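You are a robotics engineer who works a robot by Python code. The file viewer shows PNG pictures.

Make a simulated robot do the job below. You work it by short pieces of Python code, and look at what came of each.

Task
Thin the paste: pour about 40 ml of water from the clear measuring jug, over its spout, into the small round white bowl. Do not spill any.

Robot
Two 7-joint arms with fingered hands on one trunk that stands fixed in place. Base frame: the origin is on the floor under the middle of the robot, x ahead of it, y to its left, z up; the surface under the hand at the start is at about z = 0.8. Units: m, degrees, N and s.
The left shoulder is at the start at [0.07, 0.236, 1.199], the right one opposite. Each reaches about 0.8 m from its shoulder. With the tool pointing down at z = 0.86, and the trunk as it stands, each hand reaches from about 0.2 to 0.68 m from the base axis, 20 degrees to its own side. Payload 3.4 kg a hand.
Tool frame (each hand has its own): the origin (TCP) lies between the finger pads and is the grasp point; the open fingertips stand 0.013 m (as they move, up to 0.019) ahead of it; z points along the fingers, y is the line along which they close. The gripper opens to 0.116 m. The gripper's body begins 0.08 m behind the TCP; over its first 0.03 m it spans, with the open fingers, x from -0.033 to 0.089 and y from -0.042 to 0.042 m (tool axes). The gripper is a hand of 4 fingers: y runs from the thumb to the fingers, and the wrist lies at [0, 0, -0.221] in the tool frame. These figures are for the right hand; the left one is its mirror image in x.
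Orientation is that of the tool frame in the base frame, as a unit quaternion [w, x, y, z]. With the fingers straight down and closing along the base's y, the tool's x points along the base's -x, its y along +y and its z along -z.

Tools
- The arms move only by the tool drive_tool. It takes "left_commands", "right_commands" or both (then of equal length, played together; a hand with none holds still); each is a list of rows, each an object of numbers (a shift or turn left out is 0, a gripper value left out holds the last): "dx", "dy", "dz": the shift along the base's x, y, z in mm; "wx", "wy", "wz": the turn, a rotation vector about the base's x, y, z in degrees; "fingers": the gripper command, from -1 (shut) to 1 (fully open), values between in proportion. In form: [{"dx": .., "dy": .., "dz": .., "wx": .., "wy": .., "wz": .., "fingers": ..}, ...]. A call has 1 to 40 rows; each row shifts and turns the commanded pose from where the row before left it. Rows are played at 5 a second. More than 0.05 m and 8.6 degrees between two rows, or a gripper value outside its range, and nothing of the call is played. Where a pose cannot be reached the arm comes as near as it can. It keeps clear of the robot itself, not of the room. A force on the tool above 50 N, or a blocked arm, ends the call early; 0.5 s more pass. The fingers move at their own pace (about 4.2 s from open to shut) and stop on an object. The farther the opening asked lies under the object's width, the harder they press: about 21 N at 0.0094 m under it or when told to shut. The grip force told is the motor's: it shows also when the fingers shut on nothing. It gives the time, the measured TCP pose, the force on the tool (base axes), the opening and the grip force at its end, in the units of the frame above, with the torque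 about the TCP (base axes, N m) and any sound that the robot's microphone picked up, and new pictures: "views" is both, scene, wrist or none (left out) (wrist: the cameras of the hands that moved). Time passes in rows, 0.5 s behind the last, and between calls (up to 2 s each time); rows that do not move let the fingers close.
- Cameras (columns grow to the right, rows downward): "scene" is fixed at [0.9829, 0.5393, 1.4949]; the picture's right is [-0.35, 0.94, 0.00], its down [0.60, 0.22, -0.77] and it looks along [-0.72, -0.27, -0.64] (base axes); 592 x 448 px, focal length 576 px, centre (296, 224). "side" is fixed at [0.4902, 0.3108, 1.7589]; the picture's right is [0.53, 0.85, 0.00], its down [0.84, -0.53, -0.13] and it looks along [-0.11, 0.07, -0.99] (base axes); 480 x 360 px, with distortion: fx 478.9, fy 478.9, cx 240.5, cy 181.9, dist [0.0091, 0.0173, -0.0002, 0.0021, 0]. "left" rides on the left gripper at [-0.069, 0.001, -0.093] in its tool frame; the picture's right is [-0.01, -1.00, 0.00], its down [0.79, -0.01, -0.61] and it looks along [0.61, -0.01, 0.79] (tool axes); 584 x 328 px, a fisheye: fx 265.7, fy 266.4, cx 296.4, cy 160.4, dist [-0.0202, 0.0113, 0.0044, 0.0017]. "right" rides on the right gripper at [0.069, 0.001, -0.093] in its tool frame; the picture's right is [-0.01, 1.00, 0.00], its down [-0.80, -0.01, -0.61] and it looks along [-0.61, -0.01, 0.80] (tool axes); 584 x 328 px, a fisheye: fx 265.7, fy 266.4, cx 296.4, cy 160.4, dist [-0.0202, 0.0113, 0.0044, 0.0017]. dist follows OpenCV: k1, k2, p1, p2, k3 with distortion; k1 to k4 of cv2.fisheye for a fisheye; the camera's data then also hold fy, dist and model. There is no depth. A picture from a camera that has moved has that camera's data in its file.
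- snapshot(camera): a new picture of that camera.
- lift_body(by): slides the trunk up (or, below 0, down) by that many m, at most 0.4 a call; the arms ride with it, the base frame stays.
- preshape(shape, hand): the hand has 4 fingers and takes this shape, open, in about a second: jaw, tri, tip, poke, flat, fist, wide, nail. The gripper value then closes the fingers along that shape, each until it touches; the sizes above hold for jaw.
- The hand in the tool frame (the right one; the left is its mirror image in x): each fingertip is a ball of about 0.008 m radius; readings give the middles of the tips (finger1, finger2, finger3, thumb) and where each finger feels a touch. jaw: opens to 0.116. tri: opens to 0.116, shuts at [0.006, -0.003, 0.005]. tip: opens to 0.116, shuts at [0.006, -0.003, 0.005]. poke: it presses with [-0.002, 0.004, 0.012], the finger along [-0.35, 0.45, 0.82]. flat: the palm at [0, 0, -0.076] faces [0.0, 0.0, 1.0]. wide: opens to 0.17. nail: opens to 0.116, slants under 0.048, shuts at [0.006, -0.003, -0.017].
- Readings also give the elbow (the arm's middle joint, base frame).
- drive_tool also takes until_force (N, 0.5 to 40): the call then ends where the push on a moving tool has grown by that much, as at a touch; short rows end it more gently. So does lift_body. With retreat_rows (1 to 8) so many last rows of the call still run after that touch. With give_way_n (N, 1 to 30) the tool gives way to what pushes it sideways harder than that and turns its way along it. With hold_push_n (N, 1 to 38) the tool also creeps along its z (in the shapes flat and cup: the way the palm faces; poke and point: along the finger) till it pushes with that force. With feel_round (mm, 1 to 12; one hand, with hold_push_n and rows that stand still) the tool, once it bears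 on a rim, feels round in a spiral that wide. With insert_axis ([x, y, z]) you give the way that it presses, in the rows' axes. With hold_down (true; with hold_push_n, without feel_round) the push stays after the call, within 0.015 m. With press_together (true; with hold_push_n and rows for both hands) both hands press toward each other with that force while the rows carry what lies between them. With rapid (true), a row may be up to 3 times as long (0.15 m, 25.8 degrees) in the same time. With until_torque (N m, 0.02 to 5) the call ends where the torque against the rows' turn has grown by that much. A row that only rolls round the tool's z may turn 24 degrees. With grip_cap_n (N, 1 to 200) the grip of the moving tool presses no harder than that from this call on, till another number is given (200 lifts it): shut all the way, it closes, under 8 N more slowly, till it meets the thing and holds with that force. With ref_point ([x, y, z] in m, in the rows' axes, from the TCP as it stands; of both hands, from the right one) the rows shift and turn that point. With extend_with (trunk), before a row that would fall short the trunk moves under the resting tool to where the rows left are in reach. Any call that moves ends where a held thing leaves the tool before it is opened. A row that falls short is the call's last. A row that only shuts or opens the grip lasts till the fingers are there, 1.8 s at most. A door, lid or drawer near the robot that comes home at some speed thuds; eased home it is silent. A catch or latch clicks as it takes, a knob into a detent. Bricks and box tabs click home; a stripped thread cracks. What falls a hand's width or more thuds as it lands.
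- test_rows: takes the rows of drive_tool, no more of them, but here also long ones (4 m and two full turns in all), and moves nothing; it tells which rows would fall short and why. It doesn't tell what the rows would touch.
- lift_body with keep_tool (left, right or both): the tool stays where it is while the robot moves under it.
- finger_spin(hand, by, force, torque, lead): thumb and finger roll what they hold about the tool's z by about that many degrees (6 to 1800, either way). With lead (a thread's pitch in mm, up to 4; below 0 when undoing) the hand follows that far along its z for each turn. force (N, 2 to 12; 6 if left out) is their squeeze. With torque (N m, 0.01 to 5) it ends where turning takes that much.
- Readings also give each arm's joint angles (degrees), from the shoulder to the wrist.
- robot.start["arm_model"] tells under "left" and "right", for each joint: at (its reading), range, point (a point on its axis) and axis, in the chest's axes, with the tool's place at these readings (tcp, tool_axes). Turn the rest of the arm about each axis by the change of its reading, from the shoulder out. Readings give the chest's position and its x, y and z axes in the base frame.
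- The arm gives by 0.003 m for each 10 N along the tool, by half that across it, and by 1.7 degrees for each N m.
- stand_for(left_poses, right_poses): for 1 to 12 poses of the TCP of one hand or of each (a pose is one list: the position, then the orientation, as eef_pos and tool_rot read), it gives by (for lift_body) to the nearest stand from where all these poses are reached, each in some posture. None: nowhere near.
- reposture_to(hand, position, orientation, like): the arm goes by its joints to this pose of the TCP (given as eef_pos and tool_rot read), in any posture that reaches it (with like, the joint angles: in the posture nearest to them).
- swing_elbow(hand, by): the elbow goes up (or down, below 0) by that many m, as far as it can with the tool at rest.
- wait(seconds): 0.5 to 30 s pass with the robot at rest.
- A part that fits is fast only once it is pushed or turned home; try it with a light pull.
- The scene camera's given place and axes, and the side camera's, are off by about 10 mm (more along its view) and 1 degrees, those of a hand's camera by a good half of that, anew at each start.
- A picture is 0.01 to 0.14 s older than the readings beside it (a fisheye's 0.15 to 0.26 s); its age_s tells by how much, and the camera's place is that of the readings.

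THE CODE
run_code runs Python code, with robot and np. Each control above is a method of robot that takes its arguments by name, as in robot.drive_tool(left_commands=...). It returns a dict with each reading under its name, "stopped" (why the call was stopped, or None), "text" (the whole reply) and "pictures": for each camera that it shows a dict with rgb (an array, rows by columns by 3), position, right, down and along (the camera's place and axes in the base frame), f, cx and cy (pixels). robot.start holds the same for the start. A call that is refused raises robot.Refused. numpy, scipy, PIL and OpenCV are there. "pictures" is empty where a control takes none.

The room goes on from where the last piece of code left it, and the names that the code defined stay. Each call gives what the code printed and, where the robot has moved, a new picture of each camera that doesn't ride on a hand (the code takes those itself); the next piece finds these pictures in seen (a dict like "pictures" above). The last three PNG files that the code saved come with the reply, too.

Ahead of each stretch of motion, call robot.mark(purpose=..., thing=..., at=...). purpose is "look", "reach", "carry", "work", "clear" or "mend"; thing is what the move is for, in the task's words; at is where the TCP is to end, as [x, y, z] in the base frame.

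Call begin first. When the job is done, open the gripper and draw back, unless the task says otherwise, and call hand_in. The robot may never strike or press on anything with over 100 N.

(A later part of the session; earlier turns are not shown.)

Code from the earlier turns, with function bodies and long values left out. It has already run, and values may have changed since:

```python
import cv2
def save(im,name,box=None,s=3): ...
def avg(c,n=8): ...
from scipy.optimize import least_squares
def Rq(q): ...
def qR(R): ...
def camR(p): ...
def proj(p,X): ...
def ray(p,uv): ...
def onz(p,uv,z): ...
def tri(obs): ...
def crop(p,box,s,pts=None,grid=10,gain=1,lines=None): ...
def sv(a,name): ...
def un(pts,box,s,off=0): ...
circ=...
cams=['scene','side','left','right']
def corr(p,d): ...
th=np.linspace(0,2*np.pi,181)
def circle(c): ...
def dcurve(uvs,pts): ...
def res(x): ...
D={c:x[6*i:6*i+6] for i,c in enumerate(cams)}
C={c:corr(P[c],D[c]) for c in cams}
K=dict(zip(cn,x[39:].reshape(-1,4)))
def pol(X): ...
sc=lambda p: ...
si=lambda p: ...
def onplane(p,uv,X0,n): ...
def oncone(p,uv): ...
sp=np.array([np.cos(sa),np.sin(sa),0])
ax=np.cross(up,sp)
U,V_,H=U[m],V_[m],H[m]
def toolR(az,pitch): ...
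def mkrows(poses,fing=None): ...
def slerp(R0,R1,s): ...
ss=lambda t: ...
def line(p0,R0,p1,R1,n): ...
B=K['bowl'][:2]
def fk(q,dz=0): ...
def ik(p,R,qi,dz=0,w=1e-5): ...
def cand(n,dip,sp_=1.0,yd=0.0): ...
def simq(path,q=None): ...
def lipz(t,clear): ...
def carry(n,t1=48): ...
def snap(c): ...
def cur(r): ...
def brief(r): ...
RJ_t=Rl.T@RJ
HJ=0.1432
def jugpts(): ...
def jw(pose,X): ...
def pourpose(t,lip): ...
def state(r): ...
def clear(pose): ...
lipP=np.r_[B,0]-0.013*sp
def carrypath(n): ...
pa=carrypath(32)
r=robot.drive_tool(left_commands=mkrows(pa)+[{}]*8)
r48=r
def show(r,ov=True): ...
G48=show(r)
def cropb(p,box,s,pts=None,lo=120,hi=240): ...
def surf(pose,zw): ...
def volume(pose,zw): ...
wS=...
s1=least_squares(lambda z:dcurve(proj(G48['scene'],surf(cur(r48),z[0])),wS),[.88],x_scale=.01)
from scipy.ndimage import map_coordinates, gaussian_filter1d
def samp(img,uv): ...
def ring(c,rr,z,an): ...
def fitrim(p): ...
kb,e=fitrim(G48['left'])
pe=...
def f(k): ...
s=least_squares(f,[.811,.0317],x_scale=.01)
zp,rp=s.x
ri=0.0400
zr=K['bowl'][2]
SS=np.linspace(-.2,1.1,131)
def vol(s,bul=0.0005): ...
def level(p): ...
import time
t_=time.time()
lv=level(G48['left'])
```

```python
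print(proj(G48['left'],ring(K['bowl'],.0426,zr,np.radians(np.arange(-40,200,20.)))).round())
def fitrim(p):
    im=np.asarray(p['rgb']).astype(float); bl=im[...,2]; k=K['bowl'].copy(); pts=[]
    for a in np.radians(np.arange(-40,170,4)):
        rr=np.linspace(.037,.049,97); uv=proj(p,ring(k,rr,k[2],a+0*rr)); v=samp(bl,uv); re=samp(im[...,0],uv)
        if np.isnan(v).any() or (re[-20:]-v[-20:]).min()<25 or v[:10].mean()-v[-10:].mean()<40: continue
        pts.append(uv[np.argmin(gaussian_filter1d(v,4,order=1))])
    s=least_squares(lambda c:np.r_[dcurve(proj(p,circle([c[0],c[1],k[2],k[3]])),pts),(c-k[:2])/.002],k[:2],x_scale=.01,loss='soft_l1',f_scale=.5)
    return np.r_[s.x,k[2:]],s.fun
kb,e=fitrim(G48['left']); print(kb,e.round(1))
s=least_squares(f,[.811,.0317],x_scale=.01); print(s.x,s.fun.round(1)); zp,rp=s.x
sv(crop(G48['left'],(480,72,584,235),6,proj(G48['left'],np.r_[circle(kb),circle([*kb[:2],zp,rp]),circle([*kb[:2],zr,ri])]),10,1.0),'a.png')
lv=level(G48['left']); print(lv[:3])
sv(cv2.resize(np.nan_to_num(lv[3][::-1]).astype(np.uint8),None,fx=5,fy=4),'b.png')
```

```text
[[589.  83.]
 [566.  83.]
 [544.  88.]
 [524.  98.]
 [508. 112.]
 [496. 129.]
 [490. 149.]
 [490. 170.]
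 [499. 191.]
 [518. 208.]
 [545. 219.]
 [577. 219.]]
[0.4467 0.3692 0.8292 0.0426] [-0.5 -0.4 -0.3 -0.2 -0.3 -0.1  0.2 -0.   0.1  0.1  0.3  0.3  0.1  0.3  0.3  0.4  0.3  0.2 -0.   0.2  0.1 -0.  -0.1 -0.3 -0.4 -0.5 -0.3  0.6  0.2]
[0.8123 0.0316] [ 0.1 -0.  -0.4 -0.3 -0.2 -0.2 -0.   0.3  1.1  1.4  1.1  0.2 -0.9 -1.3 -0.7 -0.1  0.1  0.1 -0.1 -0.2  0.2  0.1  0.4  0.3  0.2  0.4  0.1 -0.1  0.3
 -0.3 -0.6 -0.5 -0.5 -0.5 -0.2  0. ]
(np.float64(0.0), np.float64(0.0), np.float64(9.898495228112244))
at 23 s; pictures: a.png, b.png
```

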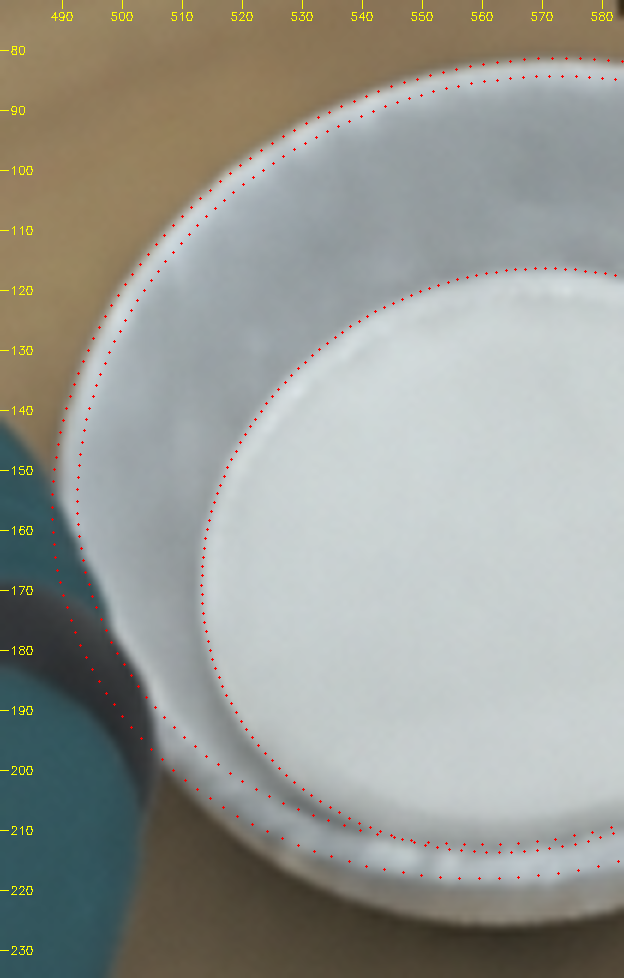

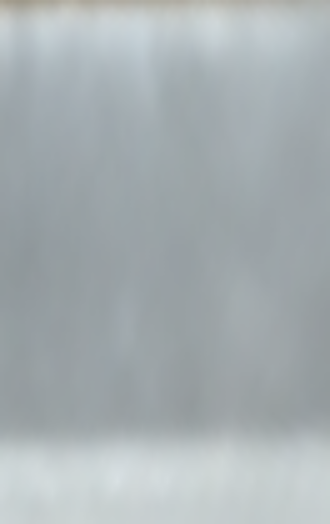

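```python
def lz(t): return max(lipz(t,.009),0.8765)
def pp(t): return pourpose(t,np.r_[lipP[:2],lz(t)])
robot.mark(purpose='work',thing='clear measuring jug',at=[float(v) for v in pp(57)[0]])
pc,Rc=cur(r)
rows=mkrows(line(pc,Rc,*pp(53),10))
r=robot.drive_tool(left_commands=rows+[{}]*6); brief(r); r53=r; tc=53
print(state(r),clear(cur(r)))
G53=show(r,False); print(level(G53['left'])[:3])
```

```text
t: 26.0
left_eef_pos: [0.4061, 0.473, 0.8949]
left_tool_rot: [0.564, 0.126, 0.654, 0.488]
left_ft_force: [0.6, 0.5, -5.7]
left_mean force: [-0.03, 0.05, -5.49]
left_wrist_torque: [-0.08, -0.02, -0.03]
left_gripper_width: 0.1248
left_finger_force: 20.9
left_fingertips: [[-0.0191, 0.0603, 0.0059], [0.0191, 0.0558, 0.0058], [0.0194, -0.0676, 0.0037], [-0.0184, -0.0727, -0.0002]]
left_touch: [[-0.0184, 0.0528, -0.011], [0.0173, 0.0514, -0.004], [0.0181, -0.0602, -0.0062], [-0.0181, -0.063, -0.0163]]
left_joint angles: [-31.5, -3.6, 25.1, 110.0, -154.0, -17.3, -157.6]
left_elbow: [-0.0534, 0.2308, 0.9533]
left joints allow a turn about the tool's z of: [20.0, -360.0]
chest position: [0.0038, 0.001, 1.1987]
{'tilt': 52.63, 'side': -0.18, 'lip': array([-0.0148,  0.0006,  0.8799])} [0.0083 0.0369 0.0173 0.0103]
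(np.float64(0.0), np.float64(0.0), np.float64(10.705302375681761))
at 26 s; pictures: scene, side, a.png, b.png, c.png
```

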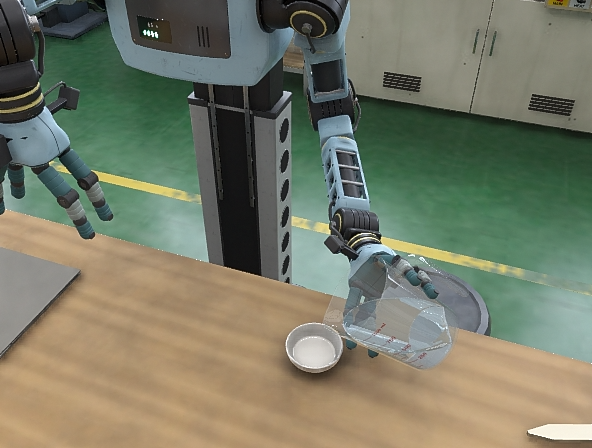

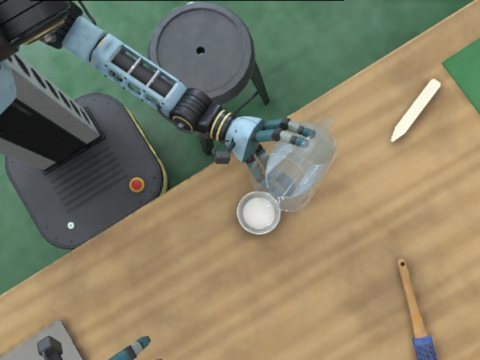

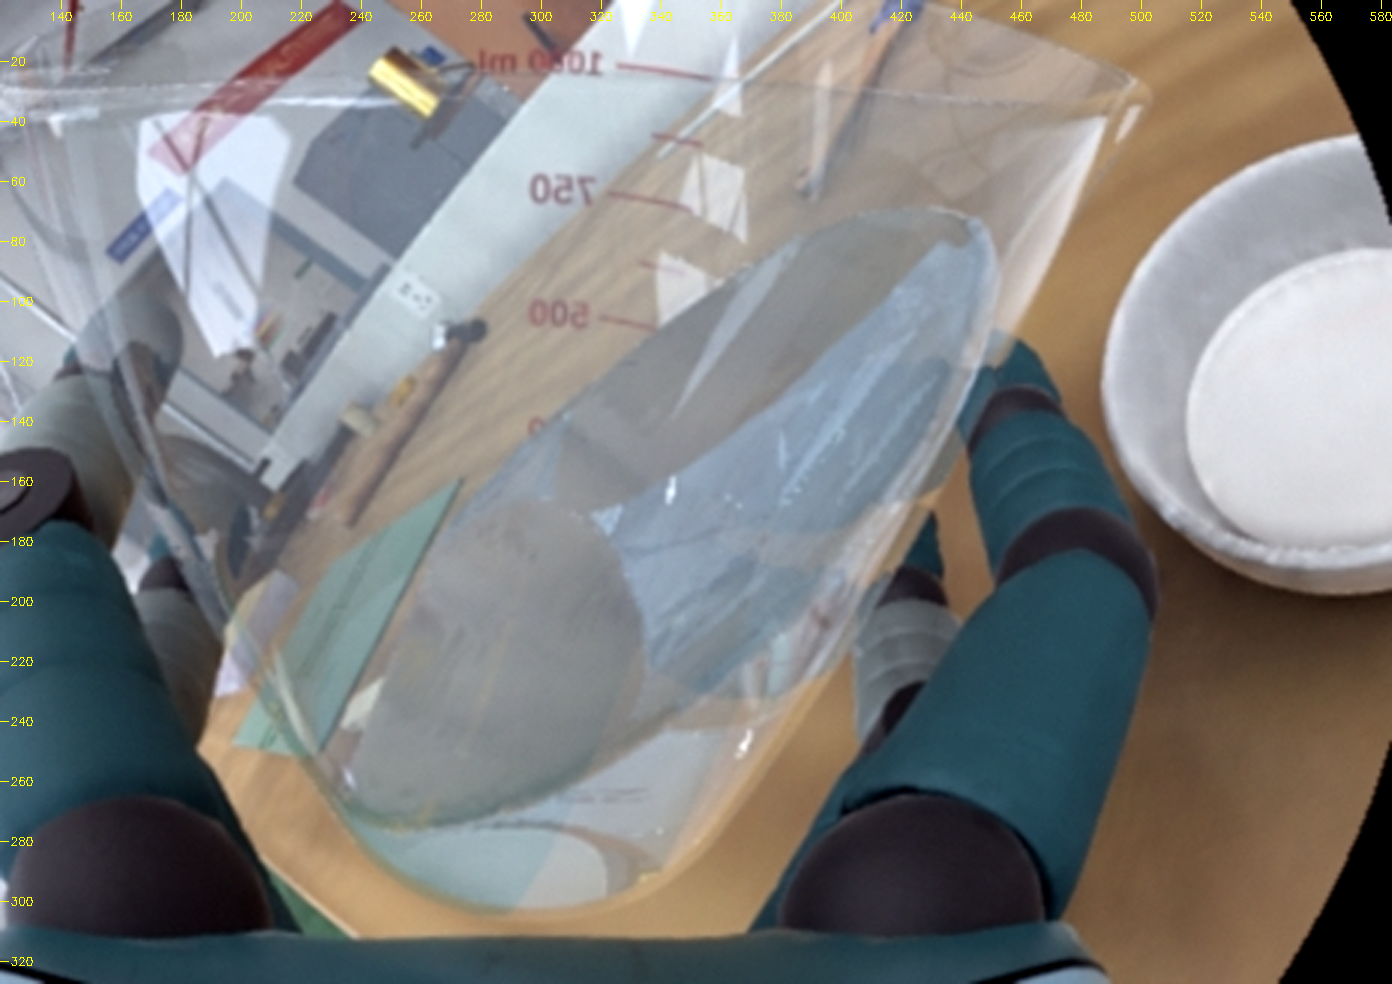

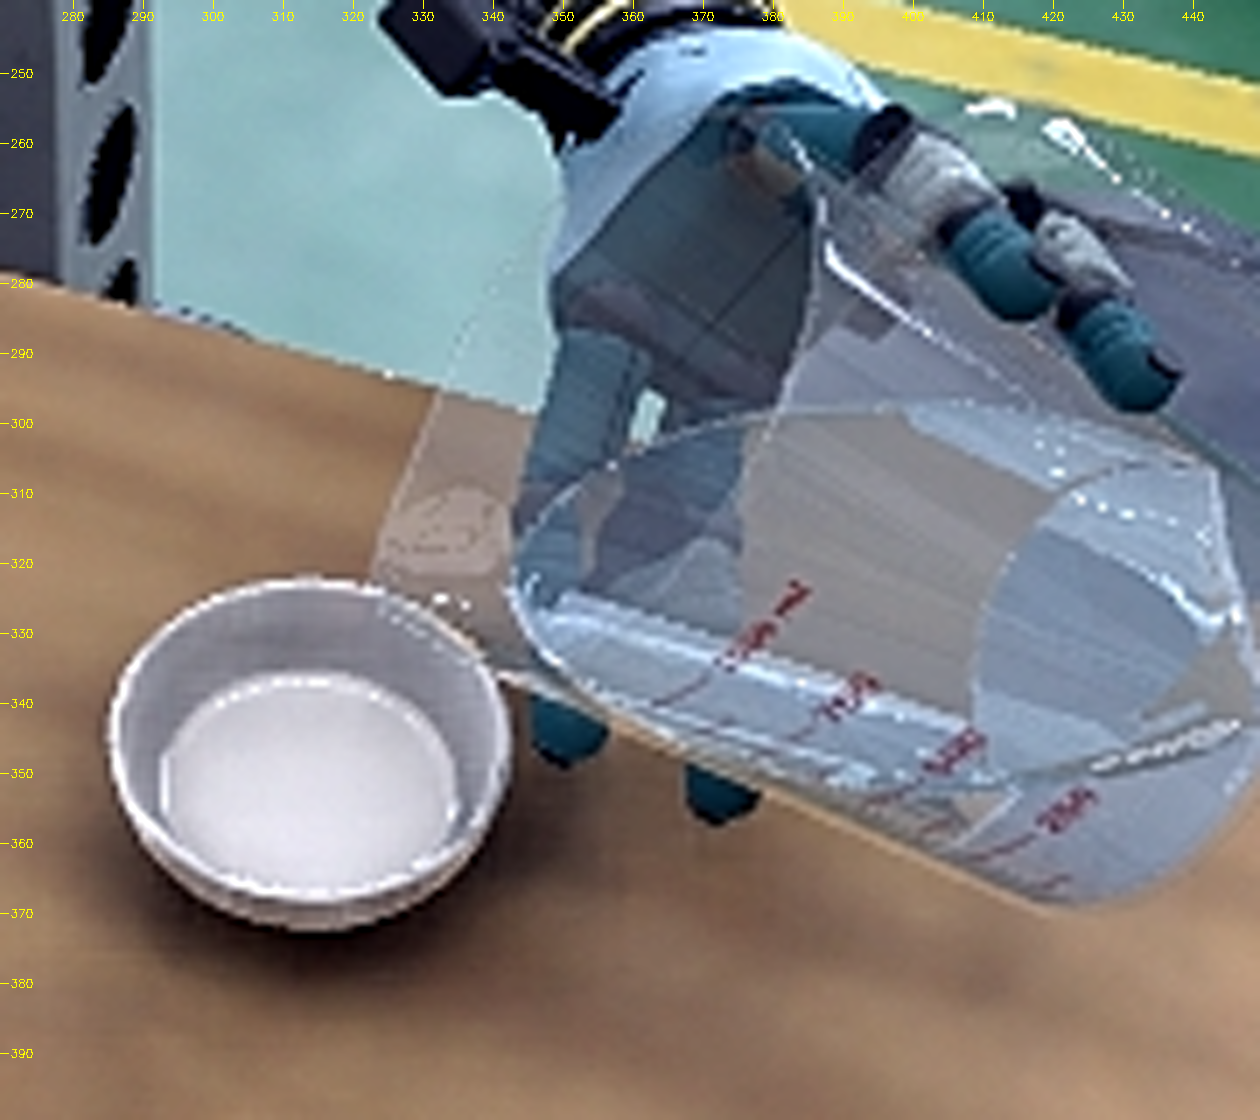

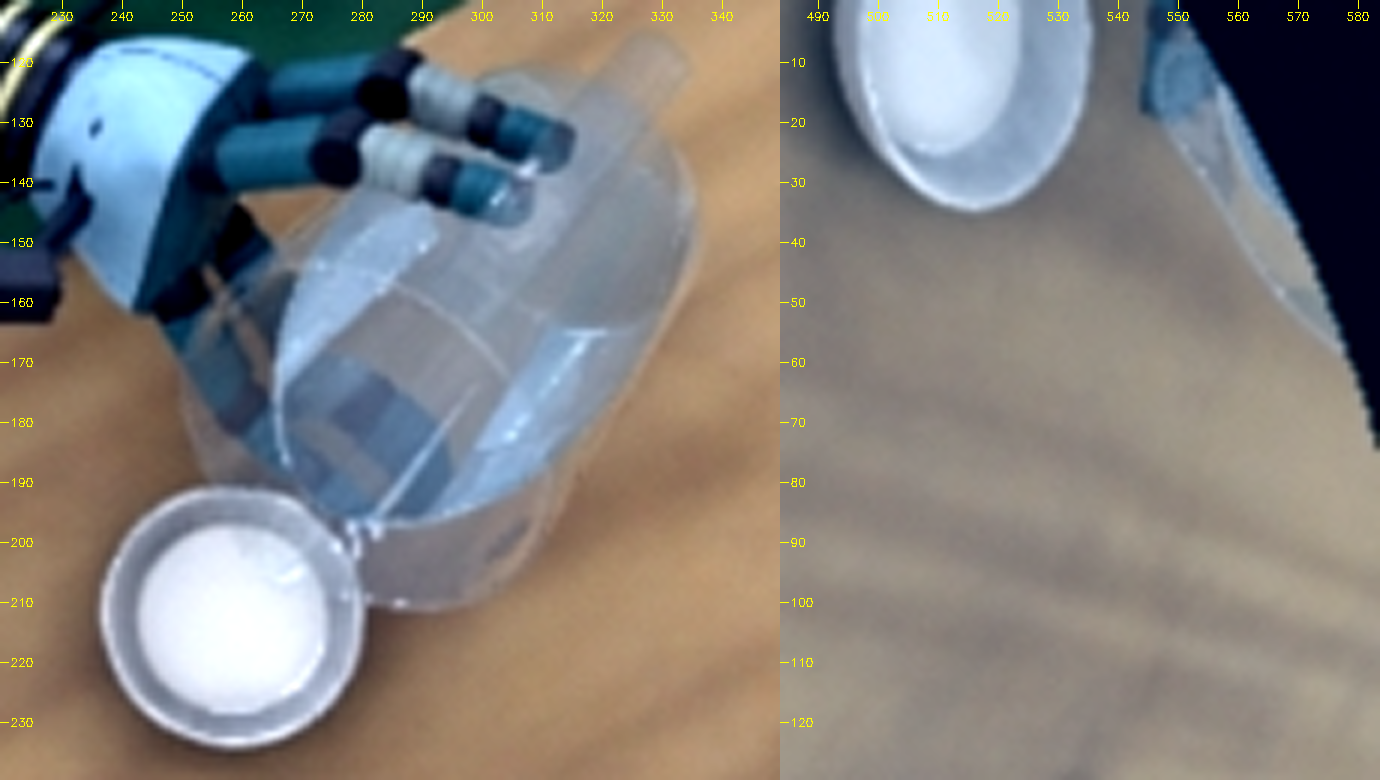

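```python
log=[]; frames=[]
def step(dt,extra=(0,0,0),n=1):
    global tc,r
    a=pp(tc); tc+=dt; b=pp(tc)
    rows=mkrows([(a[0]+(b[0]+np.array(extra)-a[0])*i/n,slerp(a[1],b[1],i/n)) for i in range(n+1)])
    r=robot.drive_tool(left_commands=rows,views='wrist')
    p=corr(r['pictures']['left'],D['left']); frames.append(p)
    try: lv=level(p)
    except Exception as e: lv=(np.nan,np.nan,0); print(e)
    st=state(r); log.append((r['t'],st['tilt'],lv[1]))
    print(r['t'],round(tc,2),st,np.round(lv[:3],2),r['left_ft_force'],r['stopped'],[l for l in r['text'].split('\n') if 'sound' in l or 'heard' in l])
    return lv[1],st
for i in range(8):
    v,st=step(.4,extra=(sp*.0007+[0,0,.0002]) if i<4 else (0,0,0),n=2)
    if not v<3 or st['tilt']>55.5 or r['stopped']: break
G=show(r,False); print(level(G['left'])[:3])
```

```text
26.6 53.4 {'tilt': 53.05, 'side': 0.17, 'lip': array([-0.0122,  0.001 ,  0.879 ])} [ 0.02  1.06 10.16] [-0.1, -0.9, -5.2] None []
27.2 53.8 {'tilt': 53.53, 'side': 0.1, 'lip': array([-0.0116, -0.0006,  0.8781])} [-0.01 -0.53 11.72] [0.1, 0.4, -5.9] None []
28.0 54.2 {'tilt': 54.11, 'side': 0.09, 'lip': array([-0.0106, -0.001 ,  0.8771])} [ 0.01  0.53 11.38] [0.6, -0.1, -5.2] None []
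28.6 54.6 {'tilt': 54.47, 'side': -0.03, 'lip': array([-0.0106, -0.0014,  0.877 ])} [-0.01 -0.53 11.83] [0.0, -0.3, -5.1] None []
29.3 55.0 {'tilt': 54.75, 'side': -0.2, 'lip': array([-0.0107, -0.0023,  0.8775])} [ 0.    0.   12.17] [0.3, 0.5, -5.1] None []
30.3 55.4 {'tilt': 55.19, 'side': 0.16, 'lip': array([-0.0098, -0.0013,  0.879 ])} [ 0.    0.   11.53] [-0.7, -0.4, -4.9] None []
30.8 55.8 {'tilt': 55.49, 'side': 0.0, 'lip': array([-0.0096, -0.0009,  0.8783])} [ 0.01  0.53 11.61] [0.5, -0.9, -5.0] None []
31.7 56.2 {'tilt': 55.95, 'side': 0.14, 'lip': array([-0.0101, -0.0009,  0.8782])} [-0.01 -0.53  3.69] [-0.4, -0.7, -5.3] None []
(np.float64(0.06), np.float64(3.230091865191018), np.float64(1.967895018096587))
at 32 s; pictures: scene, side, a.png, b.png, c.png
```

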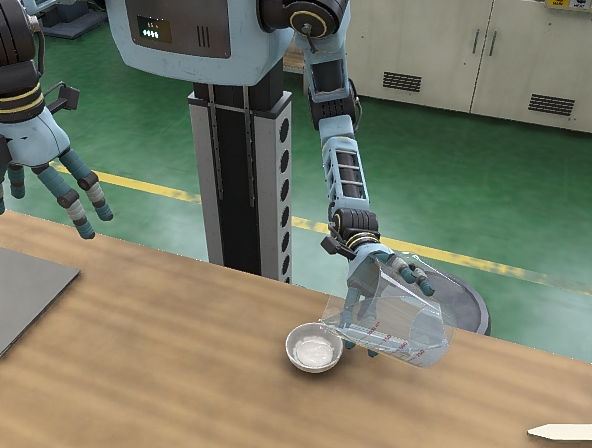

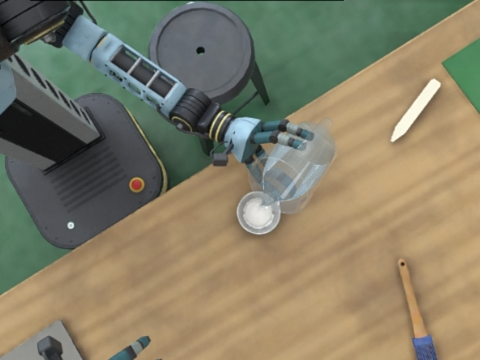

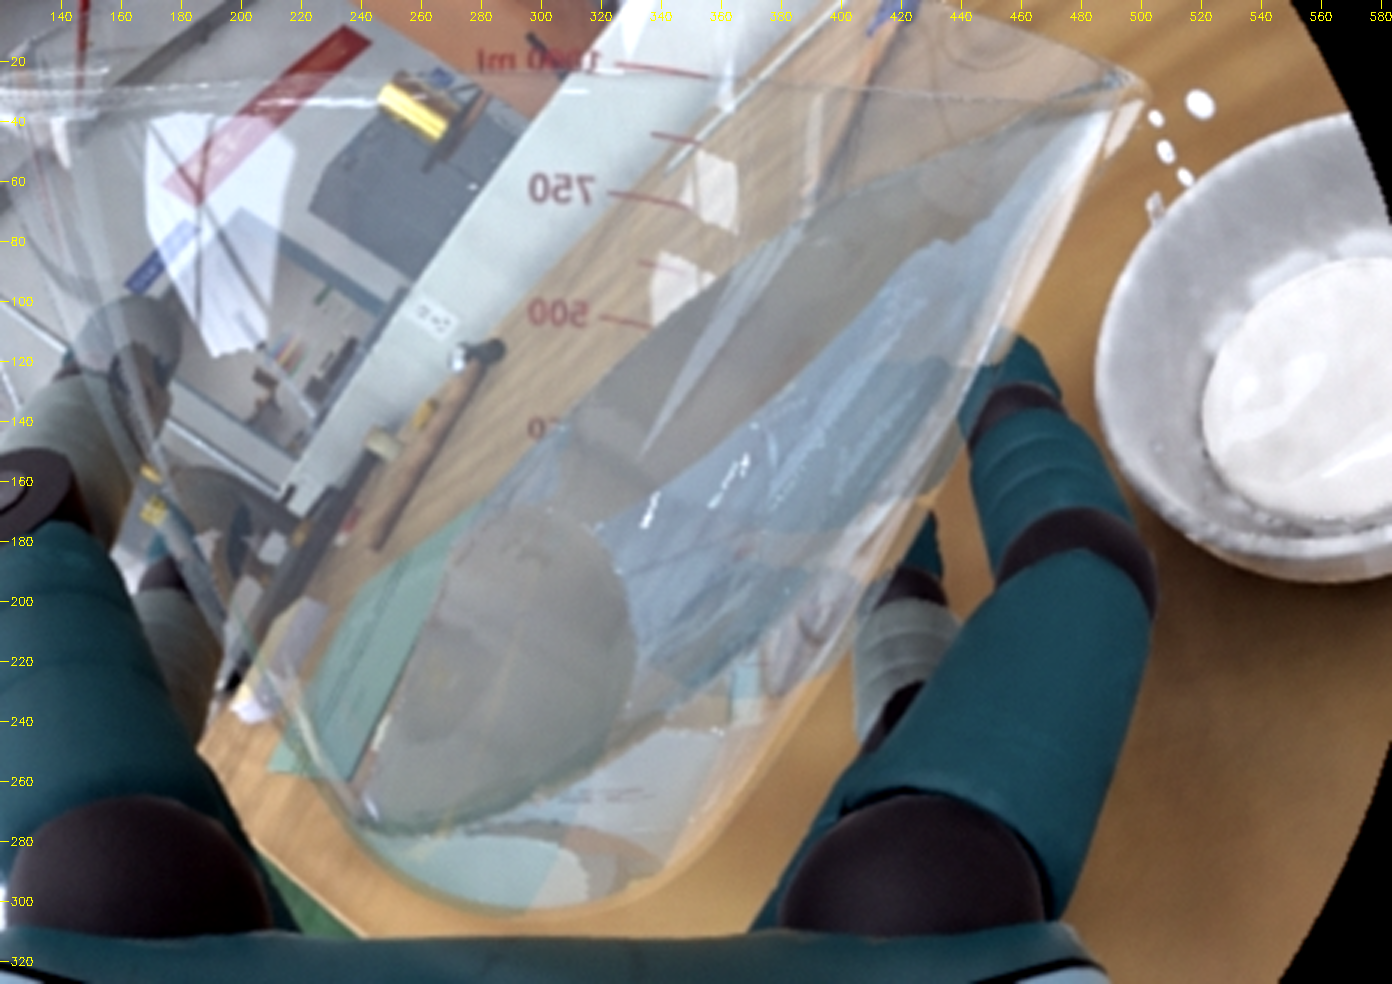

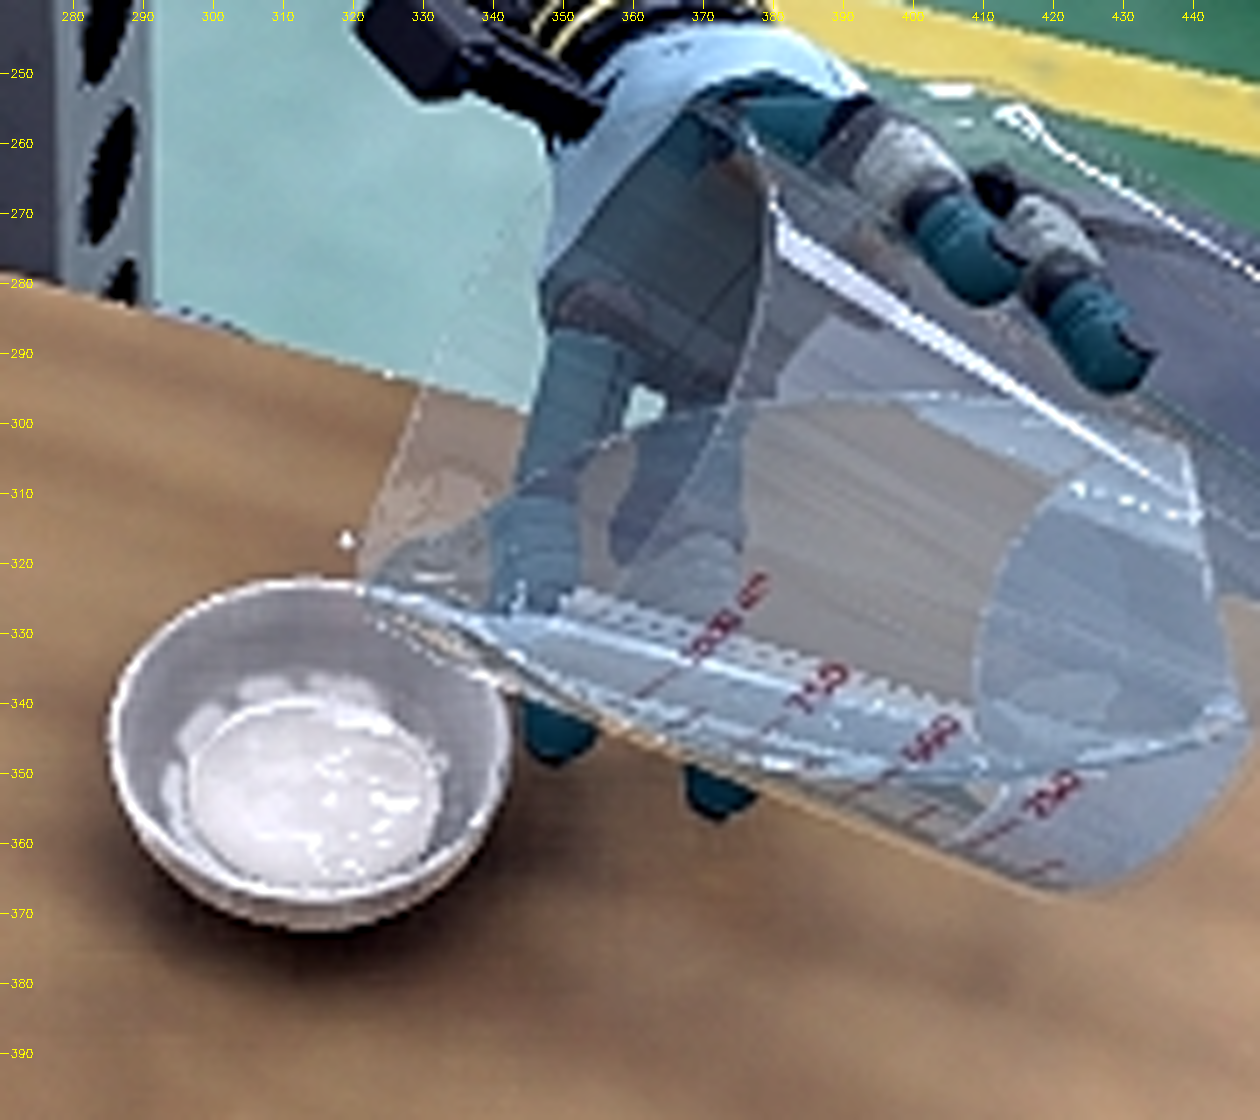

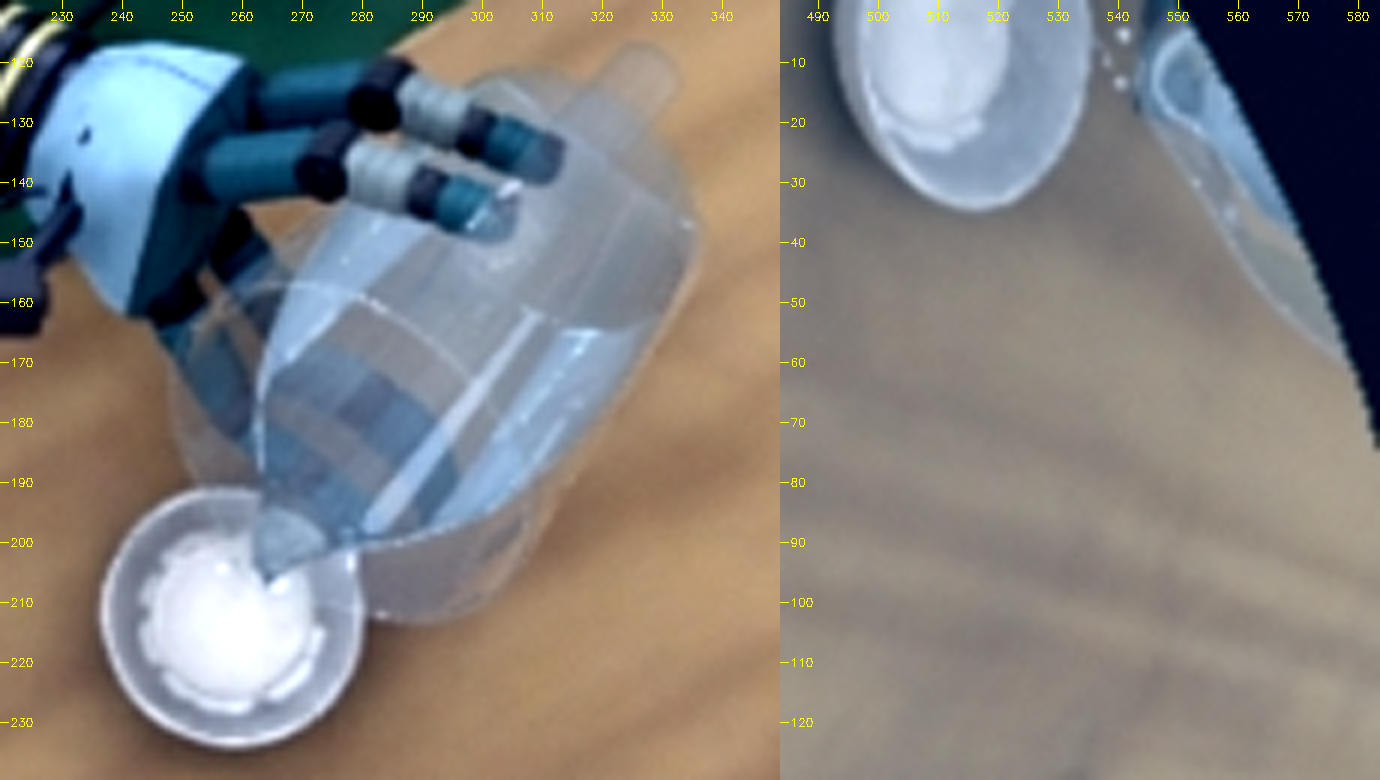

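```python
Gn={c:snap(c) for c in cams}
fr=frames[-4:]+[G['left'],Gn['left']]
t6=[crop(p,(440,10,584,200),3,None,0,1.0) for p in fr]
sv(np.vstack([np.hstack(t6[:3]),np.hstack(t6[3:])]),'a.png')
sv(np.hstack([crop(G['scene'],(275,300,365,385),7,None,10,1.2),crop(Gn['scene'],(275,300,365,385),7,None,10,1.2)]),'b.png')
sv(np.hstack([crop(G['side'],(225,175,300,245),8,None,10,1.2),crop(Gn['side'],(225,175,300,245),8,None,10,1.2)]),'c.png')
X,e=tri([(G['left'],(519.7,34.3)),(G['scene'],(319,316.6))]); print((X[:2]-B)@sp[:2],(X[:2]-B)@ax[:2],X[2],e)
```

```text
-0.005916174974813568 -0.012685801880328144 0.8749530723440687 [array([-0.7,  0.7]), array([-0.2, -0.1])]
at 34 s; pictures: a.png, b.png, c.png
```

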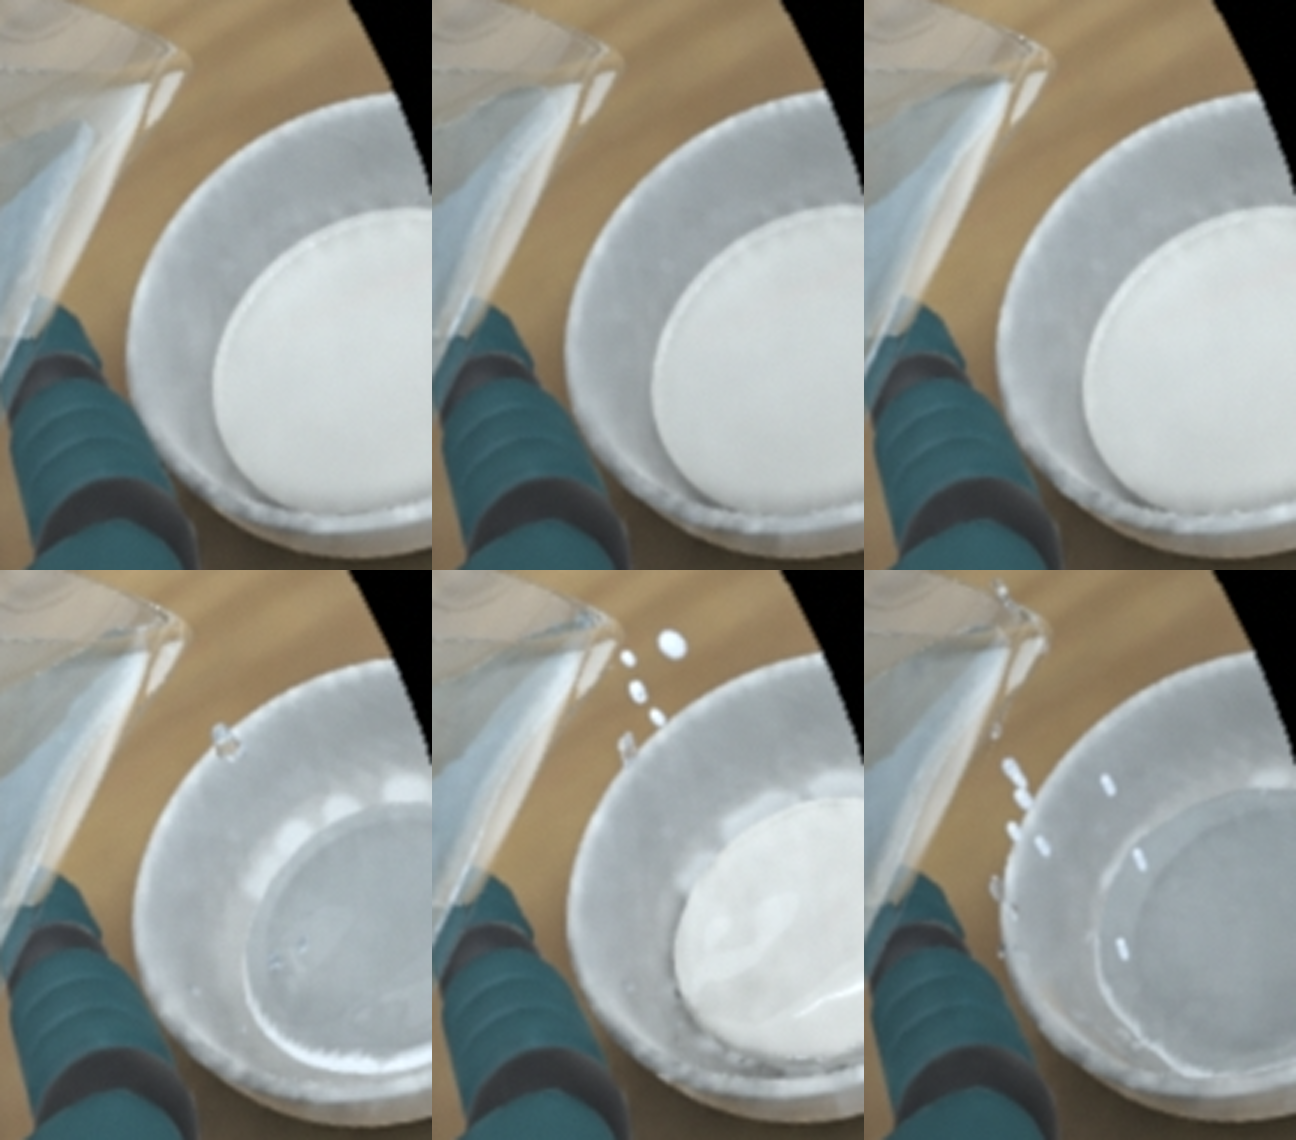

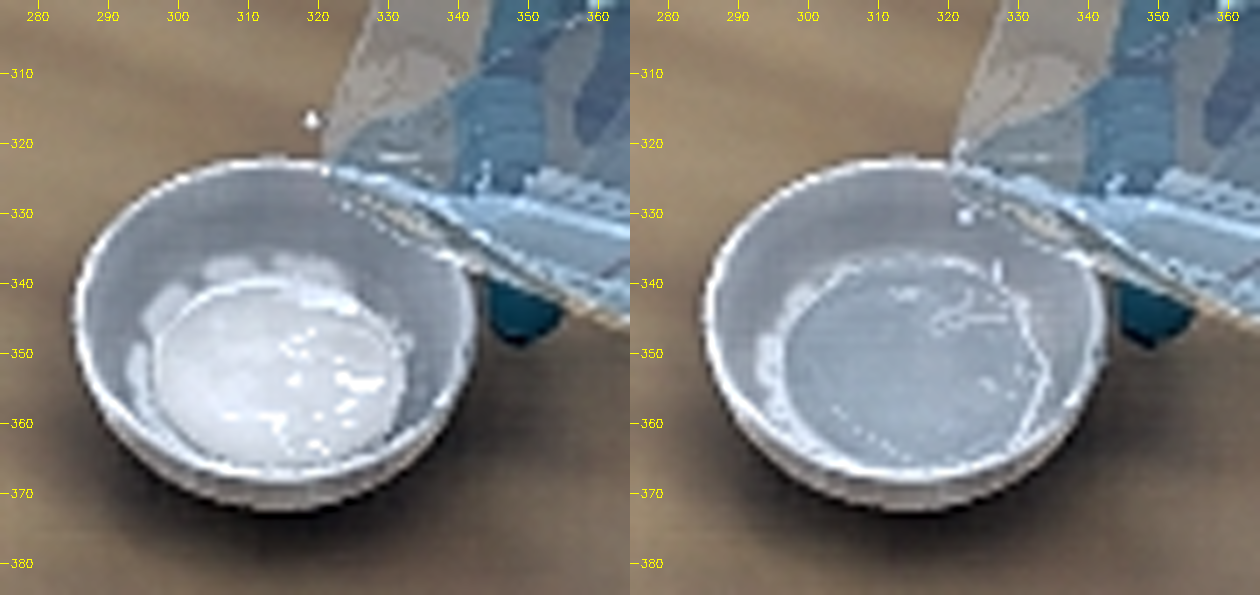

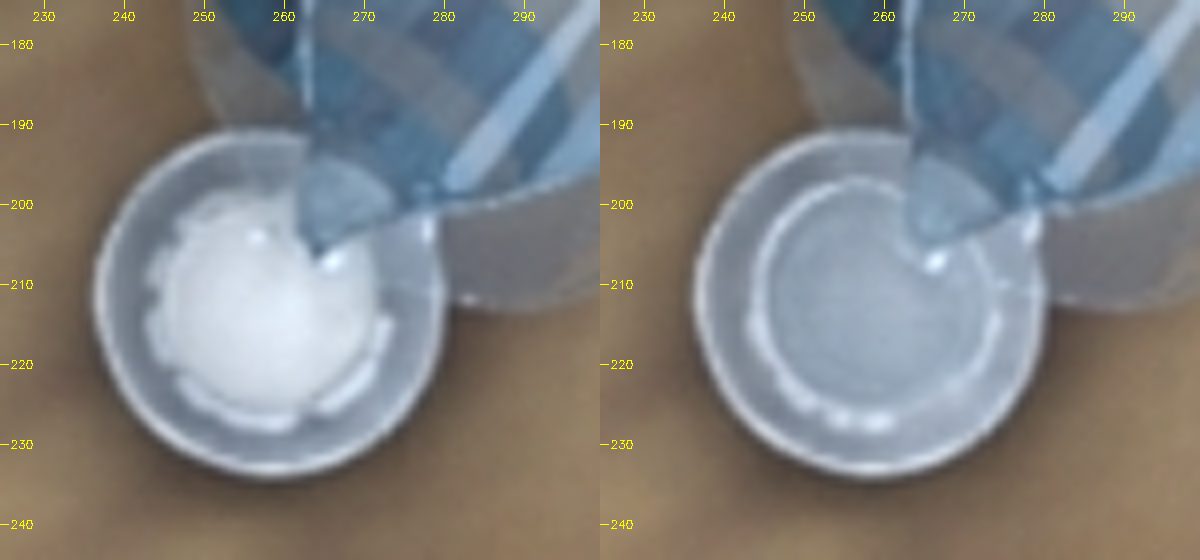

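```python
lipP=np.r_[B,0]-0.003*sp
for z in np.arange(.870,.882,.0005):
    tgt=pourpose(57.1,np.r_[lipP[:2],z])
    if clear(tgt).min()>0.0045: break
LZ=z; print(LZ,clear(tgt))
pc,Rc=cur(r)
rec=[]
def grab(r):
    g={c:snap(c) for c in ['left','scene']}; rec.append((r,g)); print(r['t'],state(r),r.get('left_mean force'),r['left_wrist_torque'],r['stopped'])
r=robot.drive_tool(left_commands=mkrows(line(pc,Rc,*tgt,6))); grab(r)
for i in range(3):
    r=robot.wait(seconds=.6); grab(r)
def strip(rec):
    a=[crop(g['left'],(440,10,584,210),3,None,0,1.0) for _,g in rec]; b=[crop(g['scene'],(280,305,352,385),6,None,0,1.0) for _,g in rec]
    return np.vstack([np.hstack(a),np.hstack(b)])
sv(strip(rec[-4:]),'a.png')
```

```text
0.8729999999999997 [0.0115 0.0291 0.0157 0.0046]
37.4 {'tilt': 57.35, 'side': 0.0, 'lip': array([-0.0039, -0.0004,  0.8716])} None [-0.06, 0.0, -0.01] None
38.0 {'tilt': 57.43, 'side': -0.03, 'lip': array([-0.0042, -0.0008,  0.8714])} [-0.26, 0.33, -5.5] [-0.05, -0.01, 0.05] None
38.6 {'tilt': 57.43, 'side': -0.03, 'lip': array([-0.0042, -0.0008,  0.8714])} [-0.13, -0.02, -5.21] [-0.07, -0.01, -0.03] None
39.3 {'tilt': 57.43, 'side': -0.03, 'lip': array([-0.0042, -0.0008,  0.8714])} [-0.28, 0.09, -5.05] [-0.07, 0.01, -0.01] None
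at 39 s; pictures: scene, side, a.png
```

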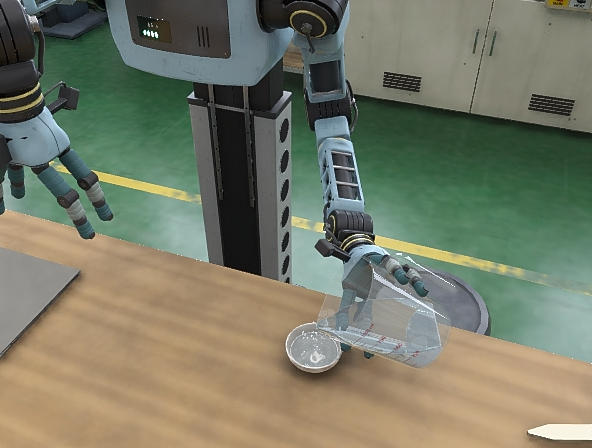

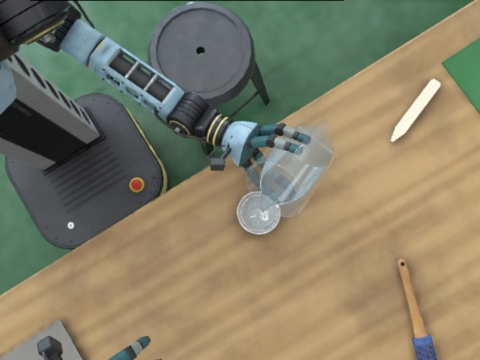

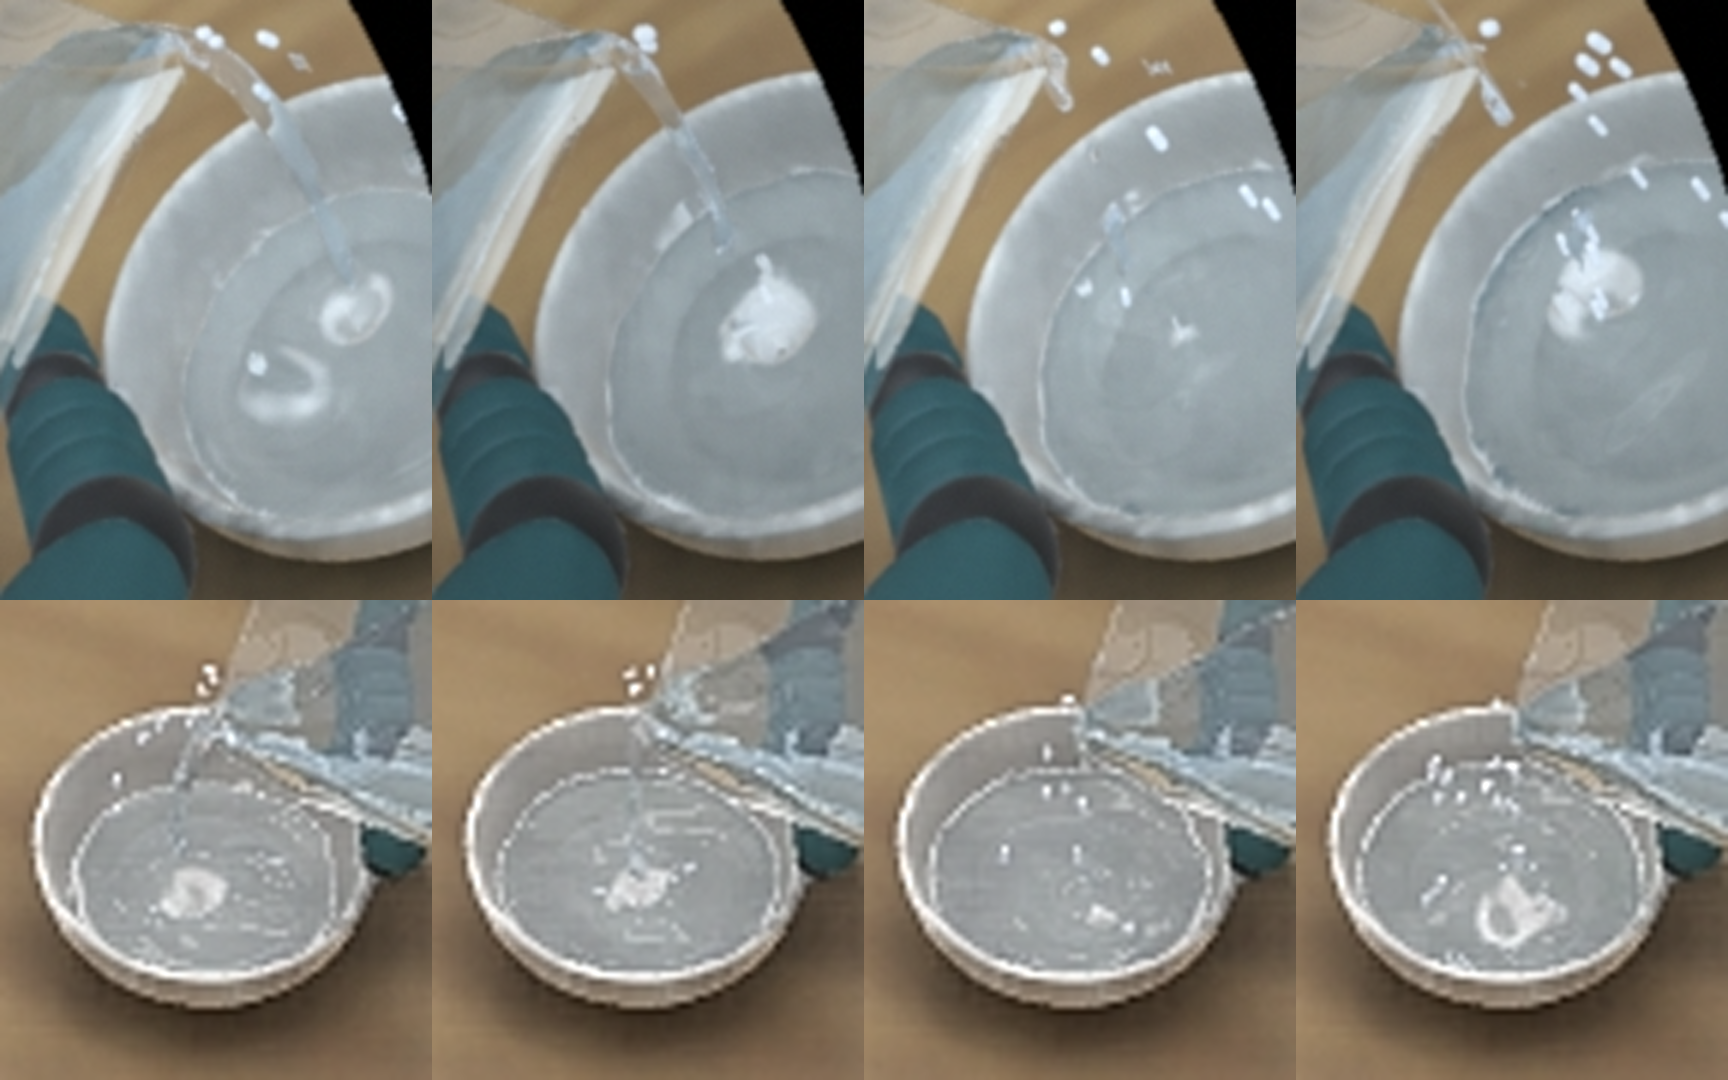

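```python
Gp={c:snap(c) for c in ['left','scene']}; rec.append((r,Gp))
pc,Rc=cur(r)
tgt=pourpose(52.6,np.r_[B-0.004*sp[:2],0.883])
r=robot.drive_tool(left_commands=mkrows(line(pc,Rc,*tgt,5))+[{}]*14); brief(r); grab(r); rB=r
GB={c:snap(c) for c in cams}
sv(strip([(r53,G53)]+rec[-2:]),'a.png')
sv(np.vstack([crop(g['left'],(200,40,584,310),3,None,20,1.5) for g in (G53,GB)]),'b.png')
sv(np.hstack([crop(g['side'],(225,175,300,245),8,None,10,1.2) for g in (G53,GB)]),'c.png')
```

```text
t: 45.2
left_eef_pos: [0.4102, 0.4612, 0.8996]
left_tool_rot: [0.565, 0.125, 0.654, 0.487]
left_ft_force: [-0.3, 0.5, -5.7]
left_mean force: [-0.07, -0.16, -4.99]
left_wrist_torque: [-0.05, 0.0, 0.0]
left_gripper_width: 0.124
left_finger_force: 21.3
left_fingertips: [[-0.0199, 0.0607, 0.0048], [0.0193, 0.057, 0.006], [0.0194, -0.0676, 0.0037], [-0.0193, -0.0724, -0.0007]]
left_touch: [[-0.0196, 0.0529, -0.0106], [0.0176, 0.0515, -0.004], [0.0183, -0.0586, -0.0053], [-0.0197, -0.062, -0.0161]]
left_joint angles: [-31.1, -5.3, 24.3, 111.2, -154.3, -16.7, -158.9]
left_elbow: [-0.0487, 0.2217, 0.9511]
left joints allow a turn about the tool's z of: [20.0, -360.0]
chest position: [0.0038, 0.0009, 1.1987]
45.2 {'tilt': 52.45, 'side': -0.12, 'lip': array([-0.0023,  0.0007,  0.8849])} [-0.07, -0.16, -4.99] [-0.05, 0.0, 0.0] None
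at 45 s; pictures: scene, side, a.png, b.png, c.png
```

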